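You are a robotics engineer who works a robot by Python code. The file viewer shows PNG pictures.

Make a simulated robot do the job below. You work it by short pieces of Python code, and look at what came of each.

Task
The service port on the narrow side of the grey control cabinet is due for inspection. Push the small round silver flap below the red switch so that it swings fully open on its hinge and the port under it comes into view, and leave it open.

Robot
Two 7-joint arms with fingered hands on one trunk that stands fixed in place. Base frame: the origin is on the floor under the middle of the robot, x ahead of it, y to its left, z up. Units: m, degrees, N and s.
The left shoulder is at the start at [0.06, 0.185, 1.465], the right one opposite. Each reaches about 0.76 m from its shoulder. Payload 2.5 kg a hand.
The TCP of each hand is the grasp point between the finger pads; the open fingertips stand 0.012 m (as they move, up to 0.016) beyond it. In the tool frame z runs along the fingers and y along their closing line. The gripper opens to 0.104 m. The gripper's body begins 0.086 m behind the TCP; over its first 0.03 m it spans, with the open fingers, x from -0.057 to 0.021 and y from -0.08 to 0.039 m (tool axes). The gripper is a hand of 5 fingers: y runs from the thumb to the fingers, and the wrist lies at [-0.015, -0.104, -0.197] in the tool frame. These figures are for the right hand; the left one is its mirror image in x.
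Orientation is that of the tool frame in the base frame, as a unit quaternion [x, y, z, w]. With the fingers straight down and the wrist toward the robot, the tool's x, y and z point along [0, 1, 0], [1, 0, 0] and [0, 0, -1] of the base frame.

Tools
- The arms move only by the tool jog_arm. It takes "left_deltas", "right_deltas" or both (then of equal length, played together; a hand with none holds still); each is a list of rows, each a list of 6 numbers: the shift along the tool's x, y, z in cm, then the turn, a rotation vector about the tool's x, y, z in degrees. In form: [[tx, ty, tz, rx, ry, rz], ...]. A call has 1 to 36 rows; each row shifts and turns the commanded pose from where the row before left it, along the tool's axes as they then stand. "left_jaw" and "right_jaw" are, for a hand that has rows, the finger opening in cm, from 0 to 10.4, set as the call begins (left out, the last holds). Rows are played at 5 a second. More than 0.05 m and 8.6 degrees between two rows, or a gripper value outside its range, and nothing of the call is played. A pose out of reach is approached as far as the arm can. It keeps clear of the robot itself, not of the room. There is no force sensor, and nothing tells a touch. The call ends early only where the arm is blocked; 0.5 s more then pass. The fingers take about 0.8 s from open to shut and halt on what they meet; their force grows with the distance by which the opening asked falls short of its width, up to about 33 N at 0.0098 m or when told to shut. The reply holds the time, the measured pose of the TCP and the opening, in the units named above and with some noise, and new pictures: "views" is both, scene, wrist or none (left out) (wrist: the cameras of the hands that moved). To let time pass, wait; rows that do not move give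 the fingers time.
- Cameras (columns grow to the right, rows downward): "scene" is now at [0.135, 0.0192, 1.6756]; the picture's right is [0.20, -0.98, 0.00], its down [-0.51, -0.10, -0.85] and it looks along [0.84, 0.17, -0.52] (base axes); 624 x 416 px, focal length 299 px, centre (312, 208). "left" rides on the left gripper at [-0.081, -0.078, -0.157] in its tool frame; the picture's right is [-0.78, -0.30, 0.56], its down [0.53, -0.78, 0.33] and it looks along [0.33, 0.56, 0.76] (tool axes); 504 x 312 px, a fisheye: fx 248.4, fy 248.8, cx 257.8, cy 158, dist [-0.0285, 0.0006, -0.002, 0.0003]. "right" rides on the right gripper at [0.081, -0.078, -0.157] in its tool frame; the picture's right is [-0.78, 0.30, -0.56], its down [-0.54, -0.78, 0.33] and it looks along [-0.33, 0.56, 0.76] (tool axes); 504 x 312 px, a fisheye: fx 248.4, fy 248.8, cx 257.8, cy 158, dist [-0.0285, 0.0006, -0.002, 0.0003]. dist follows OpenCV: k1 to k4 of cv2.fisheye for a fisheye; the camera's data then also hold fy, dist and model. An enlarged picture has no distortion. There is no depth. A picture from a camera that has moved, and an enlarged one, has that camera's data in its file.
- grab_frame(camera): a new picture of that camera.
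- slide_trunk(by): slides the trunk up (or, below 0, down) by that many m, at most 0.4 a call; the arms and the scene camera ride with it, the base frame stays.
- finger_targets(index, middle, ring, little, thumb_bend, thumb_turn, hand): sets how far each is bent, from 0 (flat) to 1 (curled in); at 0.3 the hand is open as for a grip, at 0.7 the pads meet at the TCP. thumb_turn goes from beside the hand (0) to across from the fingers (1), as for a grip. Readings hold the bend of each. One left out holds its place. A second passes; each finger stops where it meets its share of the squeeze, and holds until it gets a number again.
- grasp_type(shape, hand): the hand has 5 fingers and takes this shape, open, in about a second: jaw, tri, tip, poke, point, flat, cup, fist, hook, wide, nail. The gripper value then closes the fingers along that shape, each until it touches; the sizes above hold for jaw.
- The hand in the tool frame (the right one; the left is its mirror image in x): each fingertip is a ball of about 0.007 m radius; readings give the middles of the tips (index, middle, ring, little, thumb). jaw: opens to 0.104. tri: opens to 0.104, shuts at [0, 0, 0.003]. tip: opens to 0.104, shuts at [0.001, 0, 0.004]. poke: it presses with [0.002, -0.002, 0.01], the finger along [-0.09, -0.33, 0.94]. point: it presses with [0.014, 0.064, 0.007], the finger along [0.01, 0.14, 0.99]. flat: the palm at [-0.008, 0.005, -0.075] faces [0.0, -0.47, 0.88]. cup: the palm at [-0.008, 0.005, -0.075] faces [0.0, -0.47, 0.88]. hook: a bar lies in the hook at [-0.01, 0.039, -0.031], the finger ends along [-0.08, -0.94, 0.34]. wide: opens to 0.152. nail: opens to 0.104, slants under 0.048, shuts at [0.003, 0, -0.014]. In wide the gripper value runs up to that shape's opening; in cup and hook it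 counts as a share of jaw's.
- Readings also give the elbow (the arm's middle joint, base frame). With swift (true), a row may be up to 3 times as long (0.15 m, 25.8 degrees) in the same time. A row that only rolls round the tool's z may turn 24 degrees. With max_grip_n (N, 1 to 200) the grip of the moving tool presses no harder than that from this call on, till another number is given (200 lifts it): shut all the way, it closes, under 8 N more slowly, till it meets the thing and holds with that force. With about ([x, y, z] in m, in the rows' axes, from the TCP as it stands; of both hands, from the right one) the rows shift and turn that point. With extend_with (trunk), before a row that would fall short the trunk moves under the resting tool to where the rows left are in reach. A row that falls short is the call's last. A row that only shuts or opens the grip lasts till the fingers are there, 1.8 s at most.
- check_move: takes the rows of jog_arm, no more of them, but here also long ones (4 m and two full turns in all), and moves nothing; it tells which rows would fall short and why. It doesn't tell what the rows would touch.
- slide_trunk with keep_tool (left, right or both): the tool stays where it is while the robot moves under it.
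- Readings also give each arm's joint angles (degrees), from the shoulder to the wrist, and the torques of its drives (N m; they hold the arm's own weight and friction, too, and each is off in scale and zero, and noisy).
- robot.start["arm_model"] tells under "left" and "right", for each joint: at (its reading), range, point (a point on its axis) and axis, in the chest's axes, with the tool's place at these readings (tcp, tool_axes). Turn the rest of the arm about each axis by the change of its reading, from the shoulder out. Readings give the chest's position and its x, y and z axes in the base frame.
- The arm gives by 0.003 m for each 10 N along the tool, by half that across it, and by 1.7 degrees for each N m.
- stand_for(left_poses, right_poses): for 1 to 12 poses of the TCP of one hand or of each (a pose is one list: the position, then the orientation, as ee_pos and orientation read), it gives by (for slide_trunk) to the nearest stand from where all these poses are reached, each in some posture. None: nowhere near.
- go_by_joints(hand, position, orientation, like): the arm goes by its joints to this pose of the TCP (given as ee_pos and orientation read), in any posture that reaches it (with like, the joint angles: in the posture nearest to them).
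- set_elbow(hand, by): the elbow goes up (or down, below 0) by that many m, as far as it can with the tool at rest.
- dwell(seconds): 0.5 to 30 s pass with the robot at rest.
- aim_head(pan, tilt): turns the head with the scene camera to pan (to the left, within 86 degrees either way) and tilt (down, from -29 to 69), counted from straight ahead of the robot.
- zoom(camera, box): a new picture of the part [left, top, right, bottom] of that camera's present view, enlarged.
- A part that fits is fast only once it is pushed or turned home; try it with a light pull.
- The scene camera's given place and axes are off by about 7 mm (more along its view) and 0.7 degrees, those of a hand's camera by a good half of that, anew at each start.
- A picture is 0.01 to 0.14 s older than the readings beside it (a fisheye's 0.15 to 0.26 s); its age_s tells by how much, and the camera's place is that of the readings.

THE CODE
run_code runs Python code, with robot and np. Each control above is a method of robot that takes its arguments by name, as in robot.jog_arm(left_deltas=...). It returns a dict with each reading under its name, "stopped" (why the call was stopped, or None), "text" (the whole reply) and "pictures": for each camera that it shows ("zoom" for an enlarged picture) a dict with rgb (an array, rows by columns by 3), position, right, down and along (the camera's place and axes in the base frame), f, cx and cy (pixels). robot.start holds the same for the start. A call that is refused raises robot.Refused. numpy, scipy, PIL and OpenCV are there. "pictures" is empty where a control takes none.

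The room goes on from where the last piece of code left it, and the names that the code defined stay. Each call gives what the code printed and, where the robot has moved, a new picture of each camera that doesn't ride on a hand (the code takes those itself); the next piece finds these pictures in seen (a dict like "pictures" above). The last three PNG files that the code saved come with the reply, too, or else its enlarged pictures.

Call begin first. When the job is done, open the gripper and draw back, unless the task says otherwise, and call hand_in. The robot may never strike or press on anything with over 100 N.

Request:
begin()

```text
The code runs in /workdir/runs/start0.
time: 0.0
left_ee_pos: [0.379, 0.312, 1.4851]
left_orientation: [0.707, 0.708, 0.0, -0.001]
left_grip_width: 0.1036
left_shape: jaw
left_bend: [0.3, 0.3, 0.3, 0.3, 0.3, 0.97]
left_fingertips: [[-0.0065, 0.0575, 0.0032], [0.0109, 0.059, 0.0029], [0.0281, 0.06, -0.0001], [0.043, 0.0573, -0.0192], [0.0004, -0.0591, 0.002]]
left_joint angles: [5.0, 109.4, 31.1, 110.3, 104.6, -82.2, 29.6]
left_joint torques: [4.04, 5.96, 4.09, -1.94, -0.36, 0.66, 0.02]
left_elbow: [0.0673, 0.4361, 1.5659]
right_ee_pos: [0.4394, -0.0528, 1.5829]
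right_orientation: [0.707, 0.707, 0.0, 0.0]
right_grip_width: 0.1038
right_shape: jaw
right_bend: [0.3, 0.3, 0.3, 0.3, 0.3, 0.97]
right_fingertips: [[0.0061, 0.0578, 0.0034], [-0.0108, 0.0589, 0.0034], [-0.0285, 0.059, 0.0002], [-0.0431, 0.057, -0.019], [0.0005, -0.0593, 0.0021]]
right_joint angles: [132.1, 22.3, -79.4, 78.8, -87.7, 103.2, -122.8]
right_joint torques: [9.38, -0.6, 2.8, -2.15, -0.59, -0.42, -0.04]
right_elbow: [0.2479, -0.268, 1.6401]
trunk travel left (down, up): [-0.86, 0.08]
chest position: [-0.0004, -0.001, 1.4657]
chest axes: [[1.0, 0.0, 0.0], [0.0, 1.0, 0.0], [0.0, 0.0, 1.0]]
head pan, tilt: [11.4, 31.3]
at 0 s; pictures: scene
```

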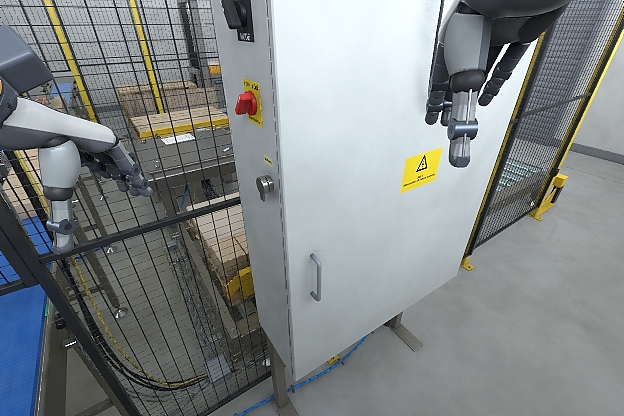

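```python
import numpy as np
print(robot.start.keys())
for k,v in robot.start['pictures']['scene'].items():
    if k!='rgb': print(k,v)
print(robot.start['arm_model'])
z=robot.zoom(camera='scene',box=[230,150,305,215])
z2=robot.zoom(camera='scene',box=[180,60,360,220])
print(z['text'])
```

```text
dict_keys(['stopped', 'text', 'time', 'left_ee_pos', 'left_orientation', 'left_grip_width', 'left_shape', 'left_bend', 'left_fingertips', 'left_joint angles', 'left_joint torques', 'left_elbow', 'right_ee_pos', 'right_orientation', 'right_grip_width', 'right_shape', 'right_bend', 'right_fingertips', 'right_joint angles', 'right_joint torques', 'right_elbow', 'trunk travel left (down, up)', 'chest position', 'chest axes', 'head pan, tilt', 'pictures', 'arm_model'])
position [0.135  0.0192 1.6756]
right [ 0.1981 -0.9802  0.    ]
down [-0.5093 -0.1029 -0.8544]
along [ 0.8375  0.1692 -0.5196]
f 299.2
cx 312.0
cy 208.0
age_s 0.107
{'left': {'at': [5.01, 109.39, 31.09, 110.26, 104.59, -82.2, 29.56], 'range': [[-66.0, 170.0], [-23.0, 147.0], [-147.0, 147.0], [2.0, 144.0], [-164.0, 164.0], [-115.0, 115.0], [-172.0, 172.0]], 'point': [[0.06, 0.1262, 0.0], [0.06, 0.185, 0.0], [0.0576, 0.2614, 0.0268], [0.0684, 0.4362, 0.1005], [0.1375, 0.4122, 0.1448], [0.2737, 0.326, 0.2174], [0.3068, 0.326, 0.1735]], 'axis': [[0.0, -1.0, 0.0], [0.9962, 0.0, 0.0873], [0.029, -0.9433, -0.3307], [0.585, 0.2843, -0.7596], [-0.7704, 0.4875, -0.4109], [-0.3927, -0.8705, -0.2966], [-0.6022, -0.0004, 0.7984]], 'slides': [False, False, False, False, False, False, False], 'tcp': [0.3783, 0.311, 0.0202], 'tool_axes': [[-0.0014, 1.0, -0.0006], [1.0, 0.0014, 0.0004], [0.0004, -0.0006, -1.0]]}, 'right': {'at': [132.11, 22.34, -79.43, 78.84, -87.7, 103.16, -122.8], 'range': [[-66.0, 170.0], [-23.0, 147.0], [-147.0,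 147.0], [2.0, 144.0], [-164.0, 164.0], [-115.0, 115.0], [-172.0, 172.0]], 'point': [[0.06, -0.1262, 0.0], [0.06, -0.185, 0.0], [0.1155, -0.2158, 0.0502], [0.2483, -0.2694, 0.1752], [0.2848, -0.2123, 0.2274], [0.335, -0.0676, 0.3157], [0.3681, -0.0676, 0.2718]], 'axis': [[0.0, -1.0, 0.0], [0.6706, 0.0, -0.7418], [0.6861, -0.3801, 0.6203], [-0.711, -0.1697, 0.6824], [0.284, 0.8185, 0.4994], [-0.6714, 0.5417, -0.5058], [0.6019, 0.0002, -0.7986]], 'slides': [False, False, False, False, False, False, False], 'tcp': [0.4395, -0.0526, 0.1185], 'tool_axes': [[-0.0002, 1.0, 0.0001], [1.0, 0.0002, 0.0001], [0.0001, 0.0001, -1.0]]}}
6.40 times; it has an f, cx and cy of its own
at 0 s; pictures: 002_zoom.png, 003_zoom.png
```

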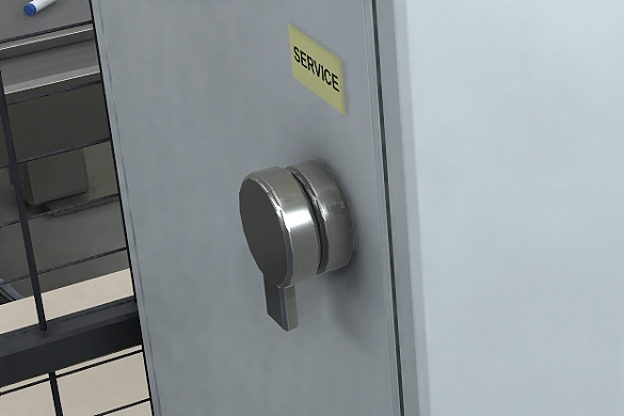

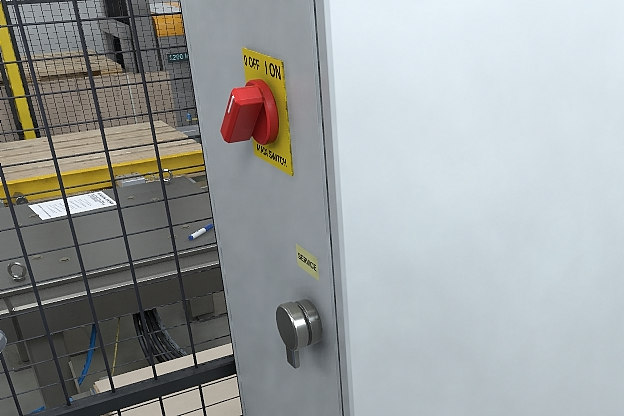

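```python
from PIL import Image
import cv2
from scipy.spatial.transform import Rotation as R
P={}
def save(p,name,s=1):
    im=Image.fromarray(p['rgb'])
    if s!=1: im=im.resize((int(im.width*s),int(im.height*s)),Image.LANCZOS)
    im.save(name+'.png'); P[name]=p
P['z0']=z['pictures']['zoom']; P['z0b']=z2['pictures']['zoom']; P['s0']=robot.start['pictures']['scene']
l=robot.grab_frame(camera='left'); r=robot.grab_frame(camera='right')
save(l['pictures']['left'],'l0',2); save(r['pictures']['right'],'r0',2)
print({k:v for k,v in l['pictures']['left'].items() if k!='rgb'})
print({k:v for k,v in P['z0'].items() if k!='rgb'})
```

```text
{'position': array([0.3007, 0.2276, 1.6423]), 'right': array([-0.2937, -0.7767, -0.5573]), 'down': array([-0.7779,  0.533 , -0.3328]), 'along': array([ 0.5555,  0.3357, -0.7607]), 'f': 248.4, 'cx': 257.8, 'cy': 158.0, 'fy': 248.8, 'dist': array([-0.0285,  0.0006, -0.002 ,  0.0003]), 'model': 'fisheye', 'age_s': 0.238}
{'position': array([0.135 , 0.0192, 1.6756]), 'right': array([ 0.1981, -0.9802,  0.    ]), 'down': array([-0.5093, -0.1029, -0.8544]), 'along': array([ 0.8375,  0.1692, -0.5196]), 'f': 1914.7, 'cx': 596.8, 'cy': 371.2, 'age_s': 0.107}
at 0 s; pictures: l0.png, r0.png
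```

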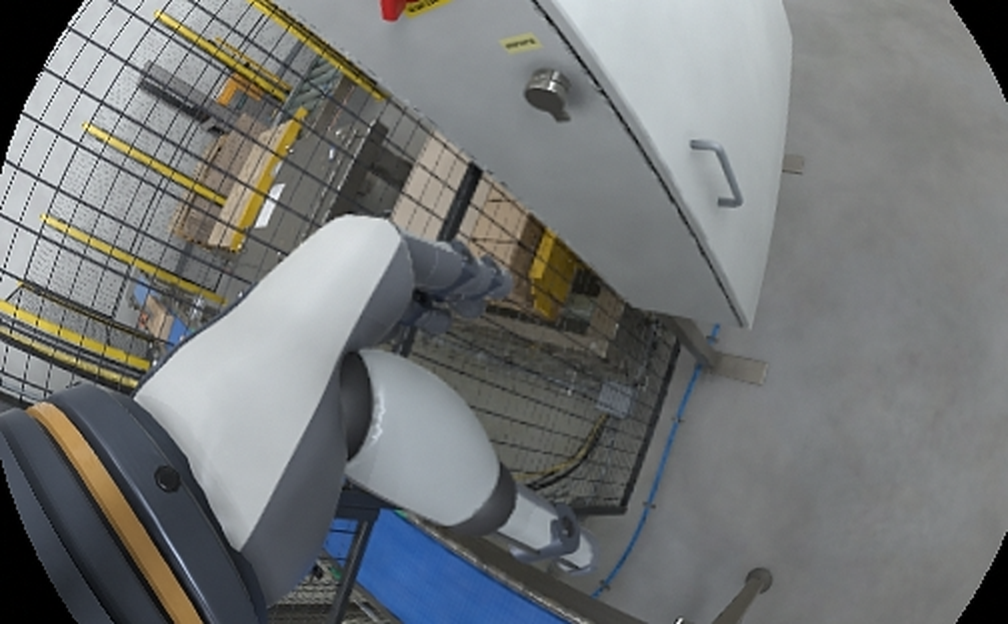

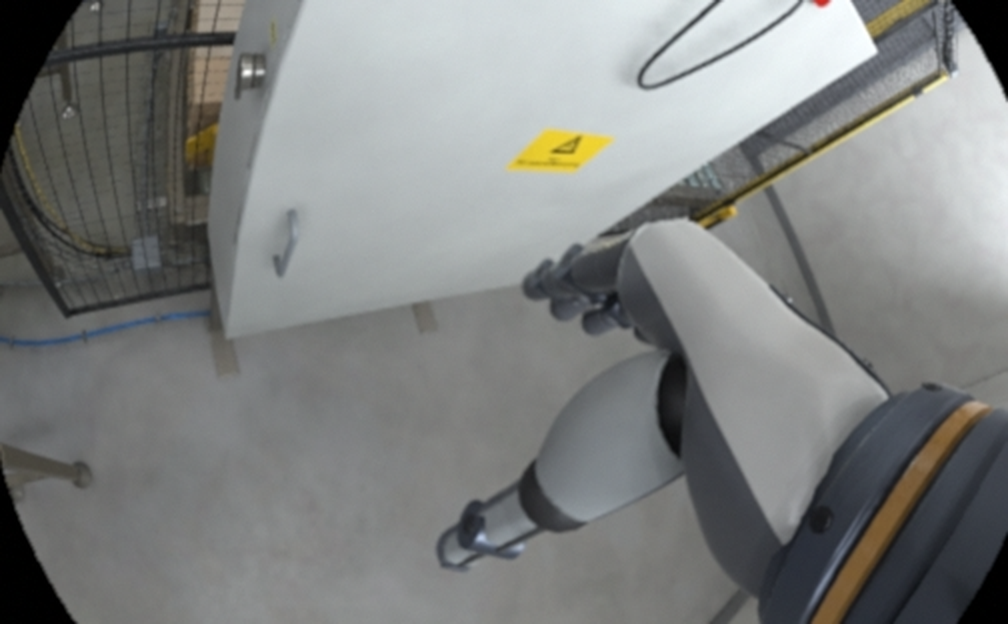

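```python
a=robot.zoom(camera='left',box=[230,8,320,78]); save(a['pictures']['zoom'],'lz0')
b=robot.zoom(camera='right',box=[85,5,175,70]); save(b['pictures']['zoom'],'rz0')
for n in ['lz0','rz0']: print({k:v for k,v in P[n].items() if k!='rgb'}, P[n]['rgb'].shape)
```

```text
{'position': array([0.3007, 0.2276, 1.6423]), 'right': array([-0.2937, -0.7767, -0.5573]), 'down': array([-0.7779,  0.533 , -0.3328]), 'along': array([ 0.5555,  0.3357, -0.7607]), 'f': 1175.1, 'cx': 153.2, 'cy': 870.7, 'age_s': 0.238} (504, 504, 3)
{'position': array([0.3618, 0.029 , 1.7415]), 'right': array([ 0.2986, -0.7749,  0.5571]), 'down': array([-0.775 , -0.5376, -0.3323]), 'along': array([ 0.557 , -0.3325, -0.761 ]), 'f': 728.8, 'cx': 770.2, 'cy': 733.5, 'age_s': 0.254} (504, 504, 3)
at 0 s; pictures: lz0.png, rz0.png
```

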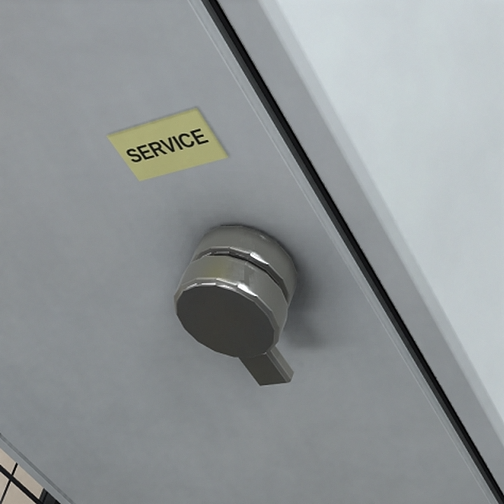

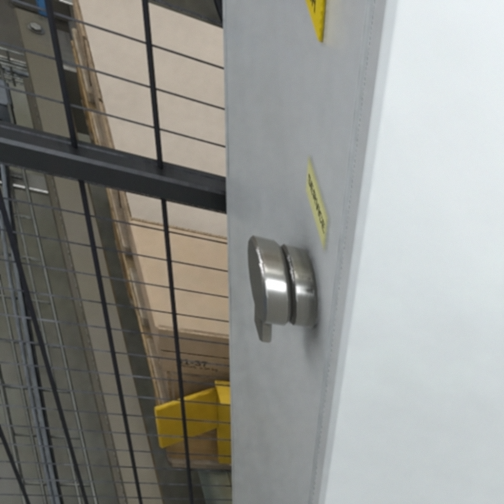

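```python
def ray(p,u,v):
    if isinstance(p,str): p=P[p]
    if p.get('model')=='fisheye':
        K=np.array([[p['f'],0,p['cx']],[0,p['fy'],p['cy']],[0,0,1]])
        x,y=cv2.fisheye.undistortPoints(np.array([[[u,v]]],float),K,np.array(p['dist']))[0,0]
    else:
        x=(u-p['cx'])/p['f']; y=(v-p['cy'])/p['f']
    d=np.array(p['right'])*x+np.array(p['down'])*y+np.array(p['along'])
    return np.array(p['position']),d/np.linalg.norm(d)
def tri(obs):
    A=np.zeros((3,3));b=np.zeros(3);rs=[]
    for n,u,v in obs:
        o,d=ray(n,u,v);M=np.eye(3)-np.outer(d,d);A+=M;b+=M@o;rs.append((o,M))
    X=np.linalg.solve(A,b)
    return X,[round(np.linalg.norm(M@(X-o))*1000,1) for o,M in rs]
def proj(p,X):
    if isinstance(p,str): p=P[p]
    d=np.array(X)-p['position']; c=np.array([d@p['right'],d@p['down'],d@p['along']])
    if p.get('model')=='fisheye':
        K=np.array([[p['f'],0,p['cx']],[0,p['fy'],p['cy']],[0,0,1]])
        return cv2.fisheye.distortPoints(np.array([[c[:2]/c[2]]]),K,np.array(p['dist']))[0,0]
    return np.array([p['cx']+p['f']*c[0]/c[2],p['cy']+p['f']*c[1]/c[2]])
np.set_printoptions(precision=4,suppress=True)
for nm,o in dict(cap=[('z0',263,229),('lz0',226,320),('rz0',256,283)],
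 TL=[('z0',289,23),('lz0',107,134),('rz0',309,159)],
 TR=[('z0',343,59),('lz0',197,107),('rz0',327,209)],
 BR=[('z0',346,115),('lz0',229,156),('rz0',325,247)],
 BL=[('z0',293,77),('lz0',139,181),('rz0',307,195)],
 tabL=[('z0',267,313),('lz0',260,385)],tabR=[('z0',288,331),('lz0',287,382),('rz0',263,341)],
 doorBot=[('s0',297,380),('l0',751/2,328/2),('r0',228/2,338/2)],
 ).items(): print(nm,*tri(o))
```

```text
cap [0.6795 0.2427 1.3767] [np.float64(3.8), np.float64(2.5), np.float64(3.1)]
TL [0.7112 0.2393 1.4384] [np.float64(3.7), np.float64(2.3), np.float64(2.8)]
TR [0.6882 0.2138 1.4381] [np.float64(2.4), np.float64(3.9), np.float64(1.8)]
BR [0.6875 0.2133 1.4185] [np.float64(2.8), np.float64(3.4), np.float64(1.8)]
BL [0.7121 0.2397 1.4185] [np.float64(3.9), np.float64(2.4), np.float64(3.2)]
tabL [0.6776 0.2466 1.3462] [np.float64(2.2), np.float64(2.2)]
tabR [0.6814 0.2385 1.3368] [np.float64(3.1), np.float64(2.6), np.float64(2.3)]
doorBot [0.6585 0.1762 0.6743] [np.float64(5.6), np.float64(7.7), np.float64(4.4)]
at 0 s; pictures: none, as the robot has not moved
```

```python
a=robot.aim_head(pan=40,tilt=20); save(a['pictures']['scene'],'s1',2)
print(a['text'])
print('fence corner',tri([('l0',626/2,513/2),('r0',68/2,315/2)]))
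def onplane(n,u,v,p0,nn):
    o,d=ray(n,u,v); t=(np.array(p0)-o)@nn/(d@nn); return o+t*d
n=np.array([-0.74,0.67,0]); n/=np.linalg.norm(n); w0=np.array([0.700,0.2265,1.43])
for nm,u,v in [('back edge top',212,0),('back edge',240,200),('back bot',259,318),('front edge',281,190),('front bot',293,375),('redsw base',252,103)]:
    print(nm,onplane('s0',u,v,w0,n))
```

```text
time: 1.3
left_ee_pos: [0.379, 0.312, 1.4851]
left_orientation: [0.707, 0.708, 0.0, -0.001]
left_grip_width: 0.1036
left_shape: jaw
left_bend: [0.3, 0.3, 0.3, 0.3, 0.3, 0.97]
left_fingertips: [[-0.0065, 0.0575, 0.0032], [0.0109, 0.059, 0.0029], [0.0281, 0.06, -0.0001], [0.043, 0.0573, -0.0192], [0.0004, -0.0591, 0.002]]
left_joint angles: [5.0, 109.4, 31.1, 110.3, 104.6, -82.2, 29.6]
left_joint torques: [4.29, 6.17, 4.1, -2.0, -0.34, 0.67, 0.0]
left_elbow: [0.0673, 0.4361, 1.5659]
right_ee_pos: [0.4394, -0.0527, 1.5829]
right_orientation: [0.707, 0.707, 0.0, 0.0]
right_grip_width: 0.1038
right_shape: jaw
right_bend: [0.3, 0.3, 0.3, 0.3, 0.3, 0.97]
right_fingertips: [[0.0061, 0.0578, 0.0034], [-0.0108, 0.0589, 0.0034], [-0.0285, 0.059, 0.0002], [-0.0431, 0.057, -0.019], [0.0005, -0.0593, 0.0021]]
right_joint angles: [132.1, 22.3, -79.4, 78.8, -87.7, 103.2, -122.8]
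right_joint torques: [9.32, -0.41, 2.96, -2.04, -0.61, -0.38, -0.01]
right_elbow: [0.2479, -0.268, 1.6401]
trunk travel left (down, up): [-0.86, 0.08]
chest position: [-0.0004, -0.001, 1.4656]
chest axes: [[1.0, 0.0, 0.0], [0.0, 1.0, 0.0], [0.0, 0.0, 1.0]]
head pan, tilt: [40.0, 20.0]
fence corner (array([0.5387, 0.8059, 0.0608]), [np.float64(7.4), np.float64(7.4)])
back edge top [0.8302 0.3703 1.7215]
back edge [0.8332 0.3736 1.2439]
back bot [0.8197 0.3587 0.7477]
front edge [0.6708 0.1943 1.3796]
front bot [0.6675 0.1906 0.6942]
redsw base [0.7364 0.2667 1.5403]
at 1 s; pictures: scene, s1.png
```

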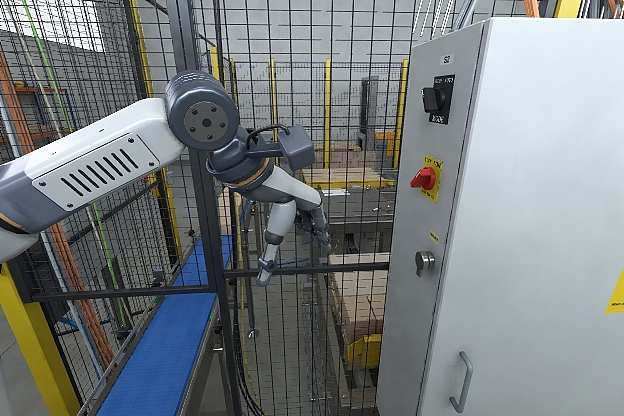

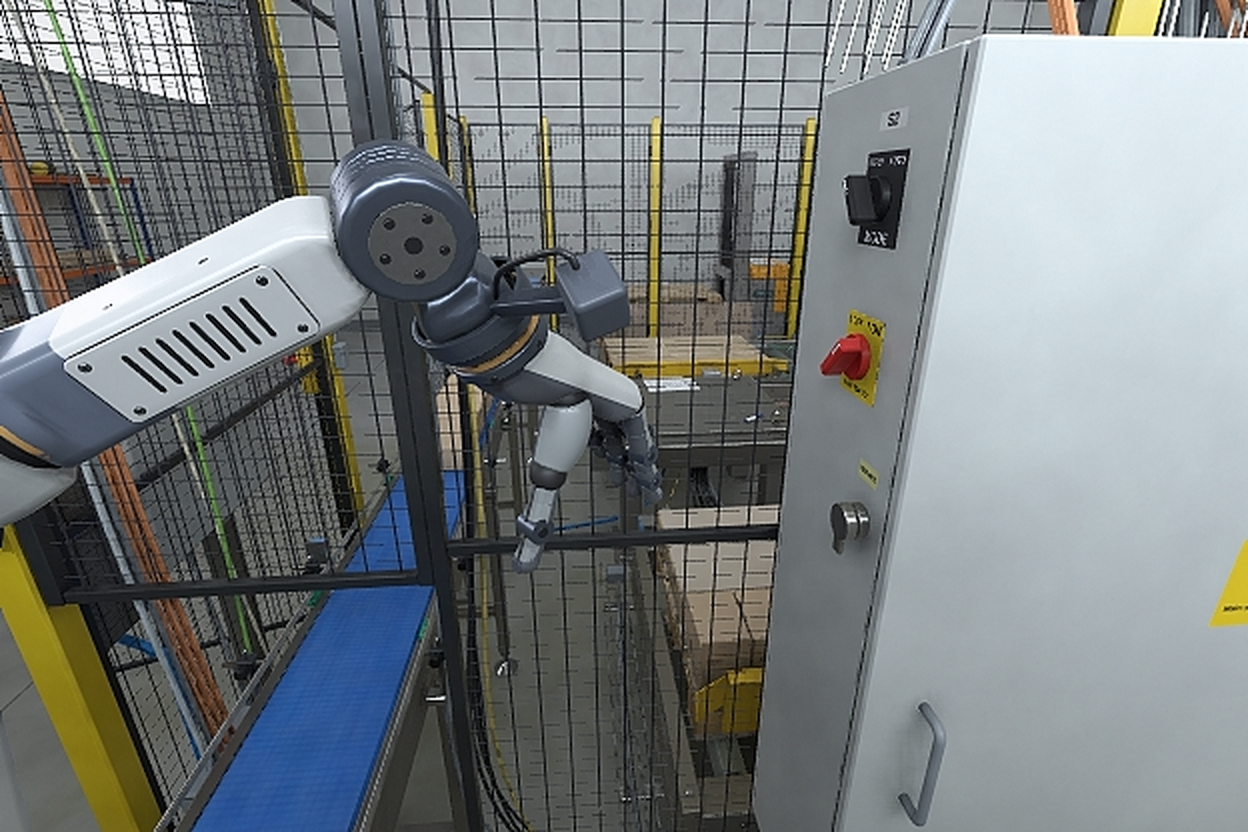

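```python
up=np.array([0,0,1.]); t=np.array([n[1],-n[0],0]); cap=np.array([0.6795,0.2427,1.3767])
S={'last':a}
def upd(r): S['last']=r; return r
def pose(h='left'):
    r=S['last']; return np.array(r[h+'_ee_pos']),R.from_quat(r[h+'_orientation'])
def rows_to(p0,R0,p1,R1,step=0.03,ang=6):
    rv=(R0.inv()*R1).as_rotvec()
    k=int(max(1,np.ceil(np.linalg.norm(p1-p0)/step),np.ceil(np.degrees(np.linalg.norm(rv))/ang)))
    rows=[]
    for i in range(k):
        Ri=R0*R.from_rotvec(rv*i/k)
        rows.append(list(Ri.inv().apply((p1-p0)/k)*100)+list(np.degrees(rv/k)))
    return [[float(x) for x in r] for r in rows]
def brief(r,h='left'):
    print('t',r['time'],'stopped',r['stopped'],'pos',r[h+'_ee_pos'],'q',r[h+'_orientation'],'\n  joints',r[h+'_joint angles'],'elbow',r[h+'_elbow'],'\n  tq',r[h+'_joint torques'],'chest',r['chest position'])
def goto(p1,R1=None,h='left',step=0.03,ang=6,views='none',**kw):
    p0,R0=pose(h)
    if R1 is None: R1=R0
    rows=rows_to(p0,R0,np.array(p1),R1,step,ang)
    for i in range(0,len(rows),36):
        r=upd(robot.jog_arm(**{h+'_deltas':rows[i:i+36]},views=views,**kw))
        if r['stopped']: break
    brief(r,h); return r
def chk(p1,R1,h='left'):
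    p0,R0=pose(h)
    rows=rows_to(p0,R0,np.array(p1),R1,0.04,8)
    print(robot.check_move(**{h+'_deltas':rows})['text'])
def ori(head,pitch,roll=0):
    # tool z: heading (deg), pitch down (deg); roll about z
    R0=R.from_matrix(np.array([[0,1,0],[0,0,1],[1,0,0]],float).T)
    return R.from_euler('z',head,degrees=True)*R.from_euler('y',pitch,degrees=True)*R0*R.from_euler('z',roll,degrees=True)
camL=np.array([-0.081,-0.078,-0.157])
R1=ori(-50,35)
c1=cap+0.33*n+0.03*t+0.02*up
p1=c1-R1.apply(camL)
print(p1,(p1-cap)@n, 'wrist',p1+R1.apply([0.015,-0.104,-0.197]),R1.apply([0.33,0.56,0.76]))
chk(p1,R1)
```

```text
[0.6285 0.4057 1.3705] 0.14722336037335063 wrist [0.4979 0.5847 1.3983] [ 0.8594 -0.5108  0.0228]
left hand would fall short: row 7, 8, 9, 10 (row 7: joint 1, 5 at its end (1 is at the shoulder); short by 0.007 m and 2.0 degrees; no clear posture reaches the last pose from here; with extend_with the robot looks for a place from which the rows are in reach)
left fingertips at the last pose, as now bent (base frame): [[0.646, 0.373, 1.417], [0.66, 0.383, 1.417], [0.671, 0.396, 1.421], [0.672, 0.419, 1.429], [0.607, 0.429, 1.322]]
at 1 s; pictures: scene
```

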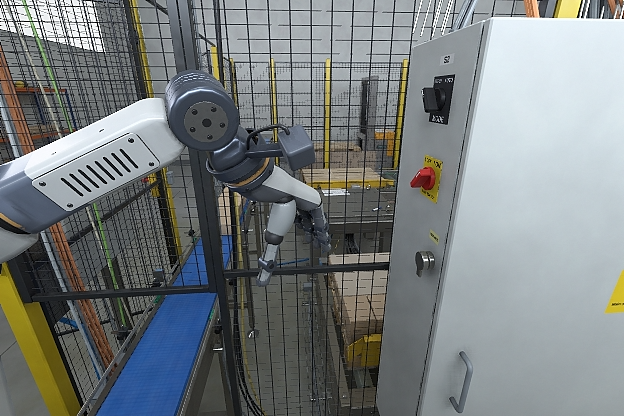

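```python
from scipy.optimize import least_squares
AM=robot.start['arm_model']
def fk(q,h='left',chest=None):
    m=AM[h]; chest=np.array(S['last']['chest position']) if chest is None else chest
    Rr=R.identity(); T=np.zeros(3); pts=[]
    for i in range(7):
        pt=np.array(m['point'][i]); ax=np.array(m['axis'][i]); ax/=np.linalg.norm(ax)
        pts.append(Rr.apply(pt)+T+chest)
        Ri=R.from_rotvec(ax*np.radians(q[i]-m['at'][i]))
        T=T+Rr.apply(pt-Ri.apply(pt)); Rr=Rr*Ri
    return Rr.apply(m['tcp'])+T+chest, Rr*R.from_matrix(np.array(m['tool_axes']).T), np.array(pts)
def ik(p,Rt,q0,h='left',chest=None,w=0.0003):
    lo,hi=np.array(AM[h]['range']).T
    def f(q):
        a,b,_=fk(q,h,chest); return np.r_[(a-p)*10,(b*Rt.inv()).as_rotvec(),w*(q-q0)]
    s=least_squares(f,np.clip(q0,lo+4,hi-4),bounds=(lo+3,hi-3))
    a,b,pts=fk(s.x,h,chest)
    return s.x,np.linalg.norm(a-p),np.degrees((b*Rt.inv()).magnitude()),pts
q0=np.array(S['last']['left_joint angles'])
print(fk(q0)[0],fk(q0)[1].as_quat())
for head,pitch,roll,dn,dt,dz in [(-40,40,0,0.30,-0.05,0.05),(-30,40,0,0.30,-0.05,0.05),(-30,45,0,0.28,-0.03,0.05),(-30,45,-30,0.28,-0.03,0.05),(-30,45,30,0.28,-0.03,0.05),(-15,40,0,0.28,-0.03,0.0)]:
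    R1=ori(head,pitch,roll); c1=cap+dn*n+dt*t+dz*up; p1=c1-R1.apply(camL)
    q,e,ea,pts=ik(p1,R1,q0)
    print(head,pitch,roll,p1,'clear',round((p1-cap)@n,3),'q',q.round(),round(e,4),round(ea,1),'elbow',pts[3],'wr',pts[5])
```

```text
[0.3778 0.3098 1.4857] [ 0.7066  0.7076 -0.0002  0.0002]
-40 40 0 [0.6062 0.3595 1.3855] clear 0.133 q [ 58.  41.   5.  42.  99. -76. -72.] 0.0001 0.1 elbow [0.2407 0.3636 1.3751] wr [0.4482 0.5109 1.4323]
-30 40 0 [0.6116 0.3919 1.3855] clear 0.15 q [ 51.  44.   6.  50.  99. -65. -66.] 0.0001 0.1 elbow [0.2224 0.373  1.3606] wr [0.4298 0.5137 1.4323]
-30 45 0 [0.6362 0.3955 1.3708] clear 0.135 q [ 64.  41.   2.  34.  91. -68. -72.] 0.0002 0.2 elbow [0.2509 0.3621 1.3952] wr [0.4584 0.5144 1.4364]
-30 45 -30 [0.6191 0.4378 1.3348] clear 0.176 q [ 43.  48.   2.  56.  90. -48. -33.] 0.0001 0.1 elbow [0.1972 0.3838 1.3455] wr [0.4185 0.508  1.405 ]
-30 45 30 [0.6297 0.3417 1.3921] clear 0.103 q [  80.   37.   -1.   18.   85.  -84. -100.] 0.0005 0.7 elbow [0.2767 0.3448 1.4486] wr [0.4883 0.4952 1.4727]
-15 40 0 [0.6374 0.4425 1.3355] clear 0.165 q [ 47.  42.   8.  47.  96. -50. -71.] 0.0001 0.1 elbow [0.219  0.3655 1.3434] wr [0.4303 0.5131 1.3824]
at 1 s; pictures: none, as the robot has not moved
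```

```python
R1=ori(-30,40,0); p1=np.array([0.60,0.39,1.385])
chk(p1,R1)
```

```text
left hand would fall short: row 7, 8 (row 7: joint 1, 5 at its end (1 is at the shoulder); short by 0.011 m and 3.0 degrees; another posture of the arm reaches the last pose; with extend_with the robot looks for a place from which the rows are in reach)
left fingertips at the last pose, as now bent (base frame): [[0.631, 0.364, 1.428], [0.64, 0.378, 1.428], [0.647, 0.394, 1.432], [0.64, 0.415, 1.441], [0.568, 0.407, 1.339]]
at 1 s; pictures: scene
```

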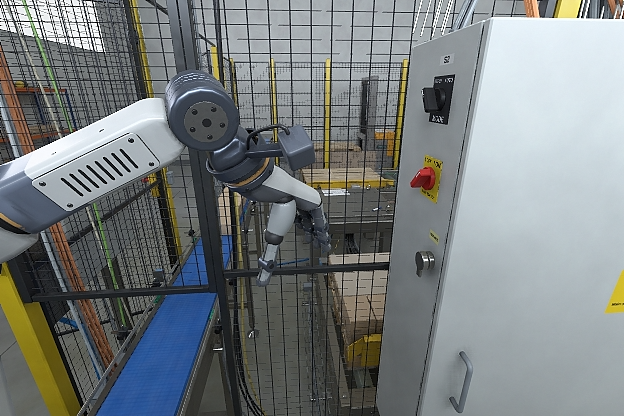

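```python
pm=np.array([0.52,0.38,1.40])
qm,e,ea,pts=ik(pm,R1,np.array([45,45,5,60,95,-65,-60.]))
print(qm,e,ea,pts[3],pts[5])
for s in np.linspace(0,1,8):
    a_,b_,pts=fk(q0+(qm-q0)*s); print(a_,round((a_-cap)@n,3),round((a_-cap)@t,3),pts[3],pts[5])
```

```text
[ 24.2681  46.5738  26.5041  82.9424  98.3931 -67.1289 -49.1722] 1.751062445139433e-05 0.01961255027916621 [0.1495 0.3862 1.3097] [0.3385 0.5022 1.4467]
[0.3778 0.3098 1.4857] 0.269 -0.153 [0.068  0.4352 1.5661] [0.2733 0.3248 1.6829]
[0.3921 0.3292 1.4889] 0.271 -0.129 [0.0688 0.4477 1.5262] [0.2708 0.371  1.6721]
[0.4075 0.3489 1.4866] 0.273 -0.104 [0.0736 0.4536 1.4853] [0.2706 0.4137 1.6512]
[0.4247 0.3668 1.4785] 0.272 -0.079 [0.0825 0.4529 1.4446] [0.2742 0.4507 1.6213]
[0.4442 0.3809 1.4648] 0.267 -0.055 [0.0951 0.4455 1.4056] [0.2824 0.4797 1.5837]
[0.4666 0.3891 1.4463] 0.256 -0.034 [0.111  0.4317 1.3693] [0.2959 0.4989 1.5404]
[0.4919 0.3894 1.4241] 0.238 -0.017 [0.1294 0.4118 1.3371] [0.3147 0.5068 1.4939]
[0.52 0.38 1.4 ] 0.21 -0.005 [0.1495 0.3862 1.3097] [0.3385 0.5022 1.4467]
at 1 s; pictures: none, as the robot has not moved
```

```python
r=upd(robot.go_by_joints(hand='left',position=pm.tolist(),orientation=R1.as_quat().tolist(),like=qm.tolist())); brief(r)
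r=upd(robot.grasp_type(shape='poke',hand='left')); print(r['left_fingertips'],r['left_bend'])
def look(name,X=None,half=45,cam='left',full=True):
    X=cap if X is None else X
    g=robot.grab_frame(camera=cam)['pictures'][cam]
    if full: save(g,name,2)
    else: P[name]=g
    u,v=proj(g,X); H,W=g['rgb'].shape[:2]
    u=np.clip(u,half,W-half); v=np.clip(v,half,H-half)
    zz=robot.zoom(camera=cam,box=[int(u-half),int(v-half),int(u+half),int(v+half)])['pictures']['zoom']
    save(zz,name+'z'); print(name,'at',u,v,'cam',g['position'])
look('l1')
chk(p1,R1)
```

```text
t 3.8 stopped None pos [0.5198, 0.3797, 1.3991] q [0.785, 0.452, 0.212, 0.366] 
  joints [8.3, 72.2, 8.1, 83.1, 139.9, -42.4, -66.1] elbow [0.0899, 0.442, 1.3924] 
  tq [6.23, 8.7, 4.93, 1.6, 0.63, 0.38, 0.01] chest [-0.001, -0.0009, 1.4643]
[[-0.0024, 0.0032, 0.0039], [0.0095, -0.0026, -0.0457], [0.025, -0.0072, -0.0499], [0.0389, -0.0094, -0.0576], [-0.0114, 0.0022, -0.0385]] [0.71, 0.92, 0.92, 0.93, 1.0, 0.94]
l1 at 317.3628781152429 147.17390301383236 cam [0.3303 0.3935 1.4396]
every row is in reach
left fingertips at the last pose, as now bent (base frame): [[0.603, 0.387, 1.384], [0.573, 0.417, 1.412], [0.576, 0.434, 1.412], [0.577, 0.449, 1.415], [0.57, 0.396, 1.411]]
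at 5 s; pictures: scene, l1.png, l1z.png
```

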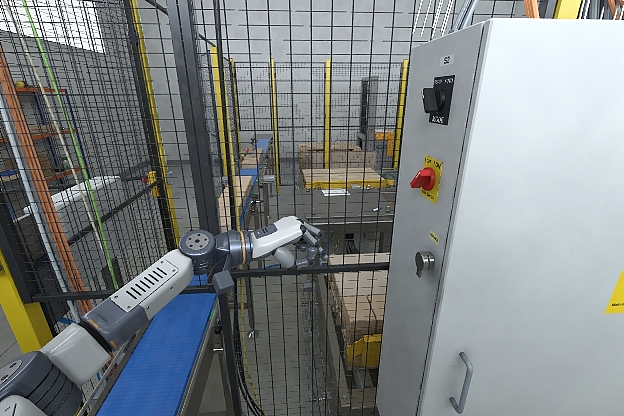

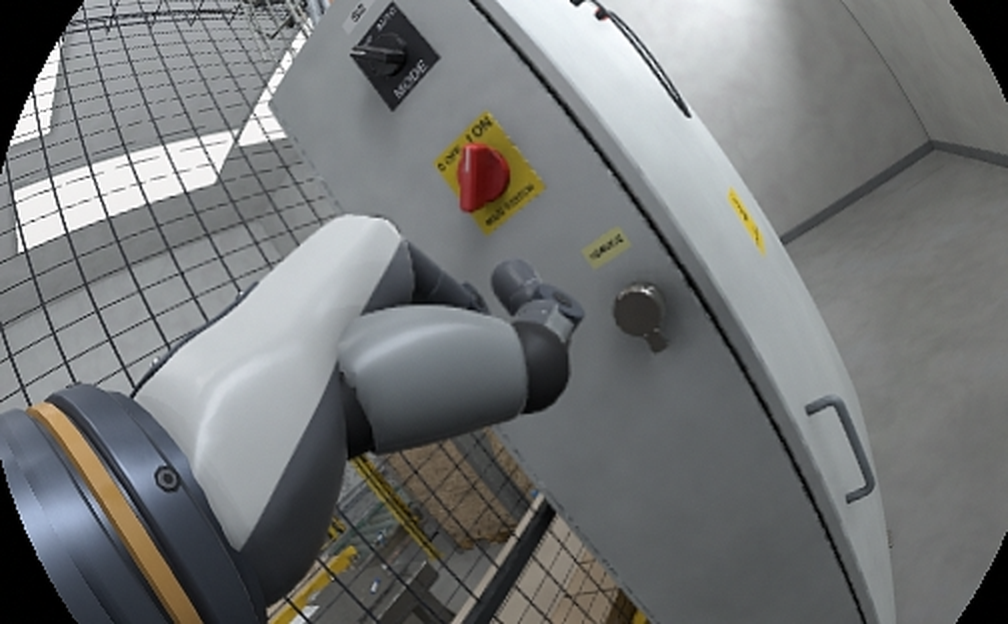

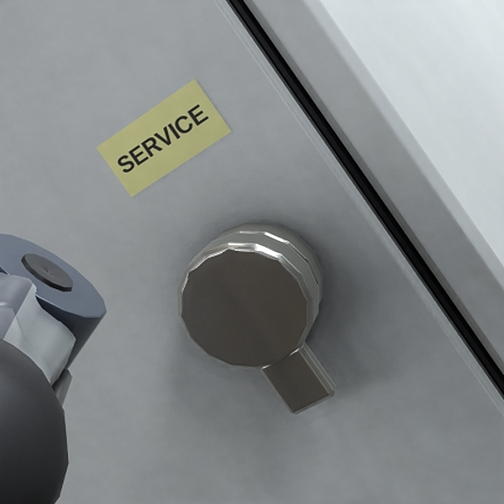

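```python
r=goto([0.625,0.395,1.33],ori(-30,35,0))
look('l2',half=42)
```

```text
t 7.0 stopped None pos [0.6272, 0.3941, 1.33] q [0.769, 0.444, 0.23, 0.399] 
  joints [53.1, 45.7, -13.0, 33.6, 128.0, -60.6, -89.2] elbow [0.2242, 0.3733, 1.366] 
  tq [9.03, 4.84, 2.43, 4.0, 0.96, 0.09, 0.04] chest [-0.0014, -0.0008, 1.4643]
l2 at 336.13610369796737 88.87099779046757 cam [0.4361 0.4098 1.3569]
at 7 s; pictures: scene, l2.png, l2z.png
```

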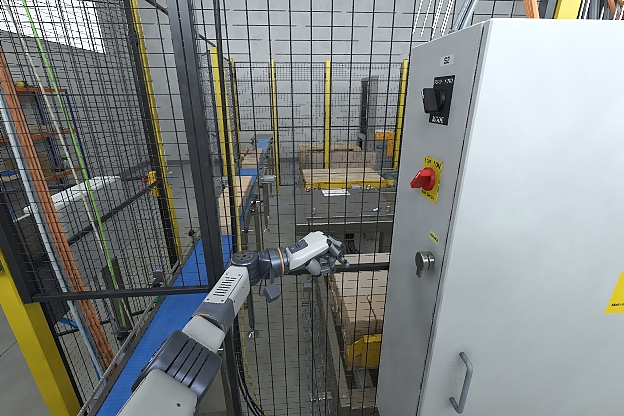

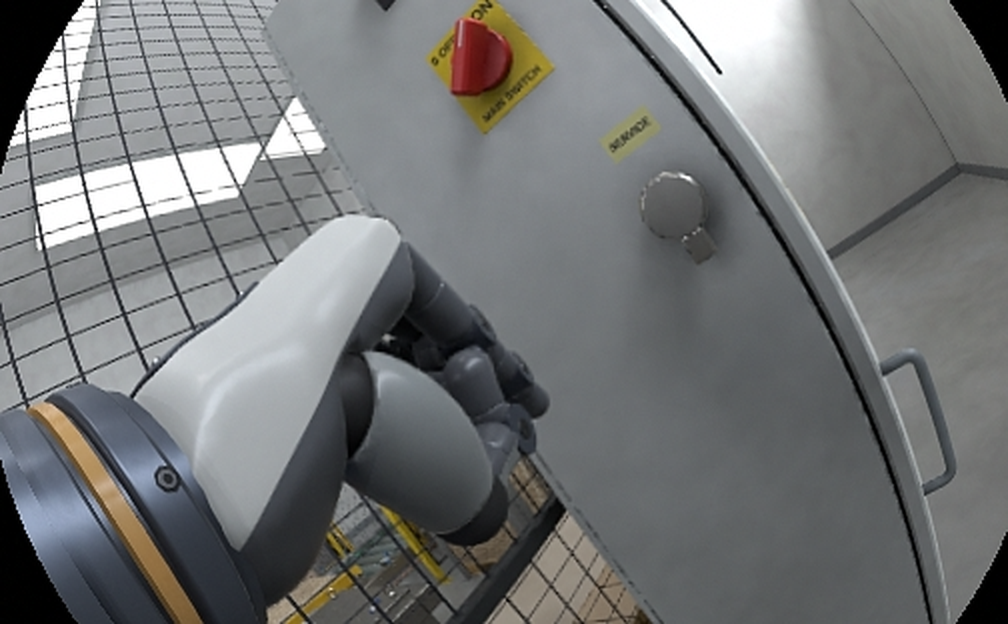

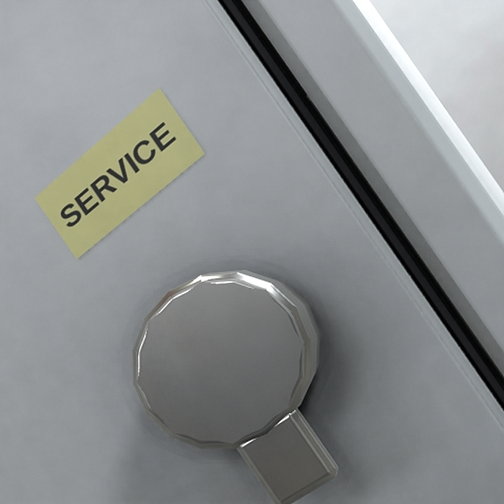

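```python
upd(robot.dwell(seconds=0.5)); look('l2',half=42,full=False)
camR=np.array([0.081,-0.078,-0.157])
qr0=np.array(S['last']['right_joint angles'])
for head,pitch,roll,dt,dz in [(20,55,0,-0.32,0.05),(10,55,0,-0.32,0.05),(20,60,0,-0.30,0.08),(30,60,0,-0.30,0.08),(30,70,0,-0.28,0.12)]:
    R2=ori(head,pitch,roll); c2=cap-0.011*n+dt*t+dz*up; p2=c2-R2.apply(camR)
    q,e,ea,pts=ik(p2,R2,np.array([30,30,0,90,-90,50,-60.]),'right')
    M=R2.apply(np.array([[-0.78,0.30,-0.56],[-0.54,-0.78,0.33],[-0.33,0.56,0.76]]))
    pc=dict(P['r0']); pc.update(position=c2,right=M[0],down=M[1],along=M[2])
    print(head,pitch,p2,'t',round((p2-cap)@t,3),'n',round((p2-cap)@n,3),q.round(),round(e,4),round(ea,1),'elb',pts[3],'px',proj(pc,cap))
    chk(p2,R2,'right')
```

```text
l2 at 336.47252963295455 87.8759201408985 cam [0.4363 0.4106 1.3568]
20 55 [ 0.6452 -0.0254  1.3428] t -0.222 n -0.155 [  65.   25.  -56.   87. -156.   47. -140.] 0.0 0.0 elb [ 0.2908 -0.2869  1.3678] px [108.1452   9.5196]
every row is in reach
right fingertips at the last pose, as now bent (base frame): [[0.69, -0.003, 1.374], [0.697, -0.018, 1.374], [0.7, -0.035, 1.377], [0.694, -0.053, 1.392], [0.601, -0.041, 1.308]]
10 55 [ 0.6386 -0.0549  1.3428] t -0.248 n -0.169 [  80.   33.  -80.   92. -161.   53. -111.] 0.0001 0.3 elb [ 0.2936 -0.3151  1.4259] px [71.7229 -6.5542]
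every row is in reach
right fingertips at the last pose, as now bent (base frame): [[0.686, -0.04, 1.374], [0.69, -0.057, 1.374], [0.691, -0.074, 1.378], [0.681, -0.091, 1.392], [0.592, -0.063, 1.308]]
20 60 [ 0.6512 -0.0132  1.3597] t -0.209 n -0.151 [  72.   21.  -58.   81. -148.   53. -144.] 0.0 0.0 elb [ 0.3067 -0.2689  1.3939] px [105.5323  17.1964]
every row is in reach
right fingertips at the last pose, as now bent (base frame): [[0.698, 0.01, 1.387], [0.705, -0.005, 1.387], [0.709, -0.022, 1.39], [0.704, -0.04, 1.406], [0.604, -0.03, 1.329]]
30 60 [0.6533 0.0158 1.3597] t -0.186 n -0.133 [  73.   19.  -57.   74. -135.   46. -159.] 0.0 0.0 elb [ 0.3116 -0.2564  1.3976] px [141.819  34.224]
every row is in reach
right fingertips at the last pose, as now bent (base frame): [[0.695, 0.047, 1.387], [0.705, 0.033, 1.387], [0.712, 0.017, 1.39], [0.71, -0.001, 1.405], [0.61, -0.009, 1.329]]
30 70 [0.6502 0.0211 1.3758] t -0.184 n -0.127 [  80.   12.  -55.   63. -128.   58. -166.] 0.0 0.1 elb [ 0.3244 -0.2257  1.4295] px [148.1152  31.5142]
every row is in reach
right fingertips at the last pose, as now bent (base frame): [[0.695, 0.054, 1.394], [0.705, 0.04, 1.393], [0.712, 0.025, 1.397], [0.713, 0.007, 1.414], [0.603, -0.006, 1.355]]
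at 8 s; pictures: scene, l2z.png
```

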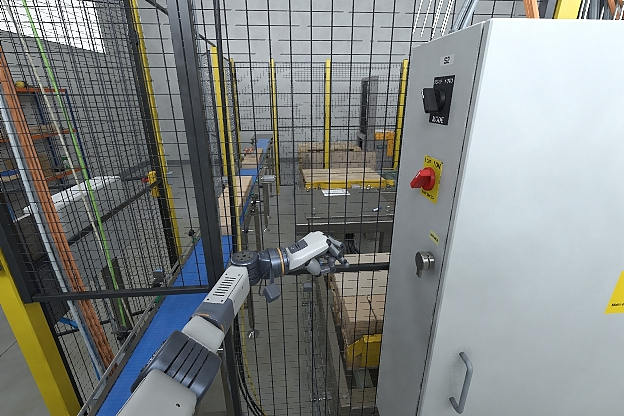

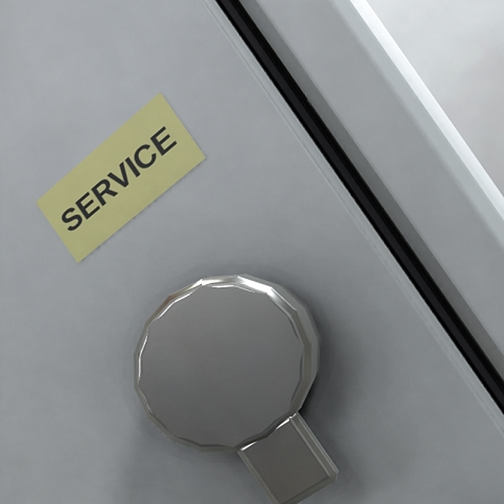

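```python
R2=ori(32,50,0); c2=cap-0.011*n-0.35*t+0.04*up; p2=c2-R2.apply(camR)
print(p2,(p2-cap)@t); chk(p2,R2,'right')
r=goto(p2,R2,'right')
upd(robot.dwell(seconds=0.5))
look('r1',half=42,cam='right')
```

```text
[ 0.6319 -0.0077  1.3466] -0.21754551018454998
every row is in reach
right fingertips at the last pose, as now bent (base frame): [[0.668, 0.022, 1.382], [0.679, 0.009, 1.382], [0.685, -0.007, 1.385], [0.682, -0.027, 1.399], [0.595, -0.031, 1.308]]
t 10.2 stopped None pos [0.6307, -0.0056, 1.3494] q [0.455, 0.822, 0.301, 0.165] 
  joints [82.7, 34.9, -86.3, 87.9, -154.4, 23.9, -118.9] elbow [0.2934, -0.3248, 1.4384] 
  tq [11.83, -0.47, 5.66, 0.07, -0.47, -0.59, 0.06] chest [-0.0009, -0.0009, 1.4643]
r1 at 144.39966680346026 45.60405249223963 cam [ 0.4519 -0.0215  1.4197]
at 11 s; pictures: scene, r1.png, r1z.png
```

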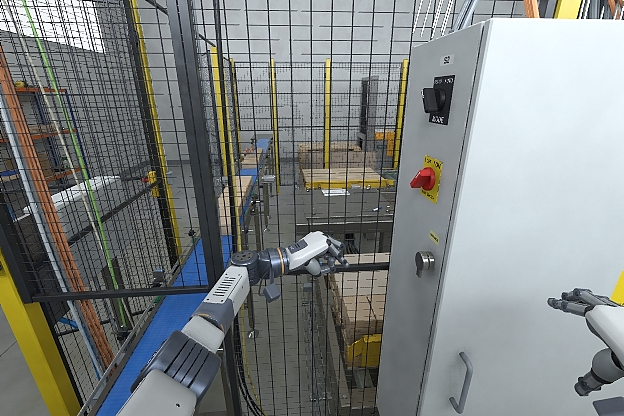

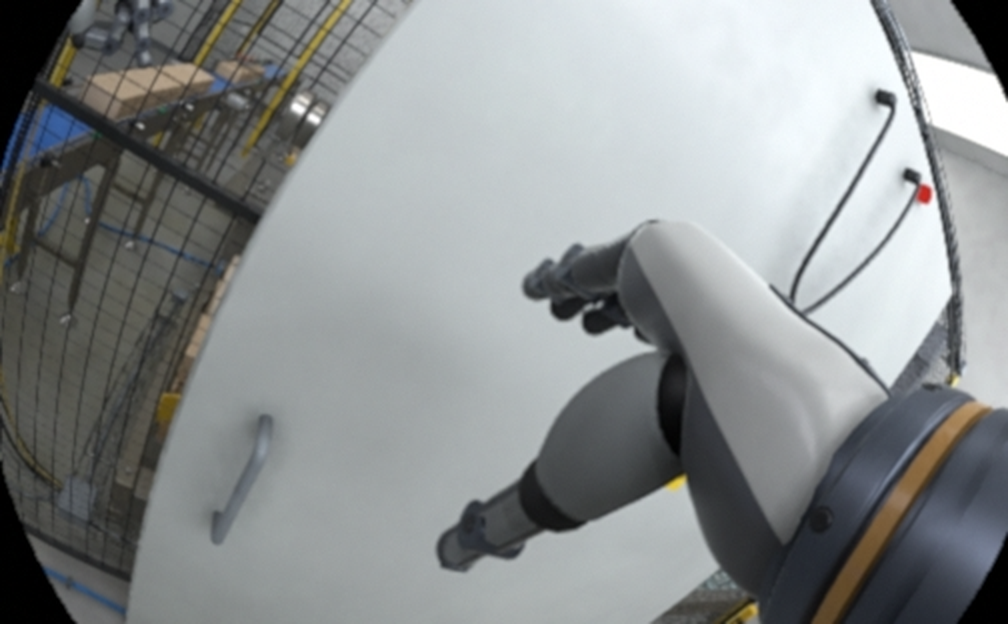

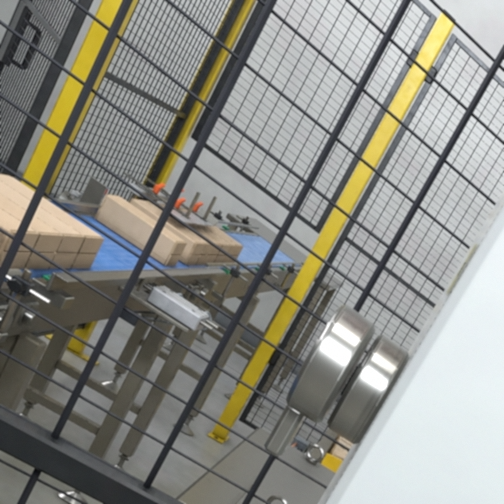

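```python
zz=robot.zoom(camera='right',box=[132,38,172,78])['pictures']['zoom']; save(zz,'r1zz',2)
print({k:v for k,v in zz.items() if k!='rgb'})
for nme in ['r1z','l2z','l1z','lz0','z0','rz0']: print(nme,proj(nme,cap))
save(P['l2z'],'l2z',2)
```

```text
{'position': array([ 0.4519, -0.0215,  1.4197]), 'right': array([ 0.2993, -0.73  ,  0.6144]), 'down': array([-0.0417, -0.6533, -0.756 ]), 'along': array([ 0.9533,  0.2006, -0.2259]), 'f': 1880.1, 'cx': 1190.6, 'cy': 1138.1, 'age_s': 0.232}
r1z [307.2391 308.0051]
l2z [222.639  286.2515]
l1z [235.9145 257.8693]
lz0 [223.664  312.8098]
z0 [268.7795 238.67  ]
rz0 [249.5893 277.6545]
at 11 s; pictures: r1zz.png, l2z.png
```

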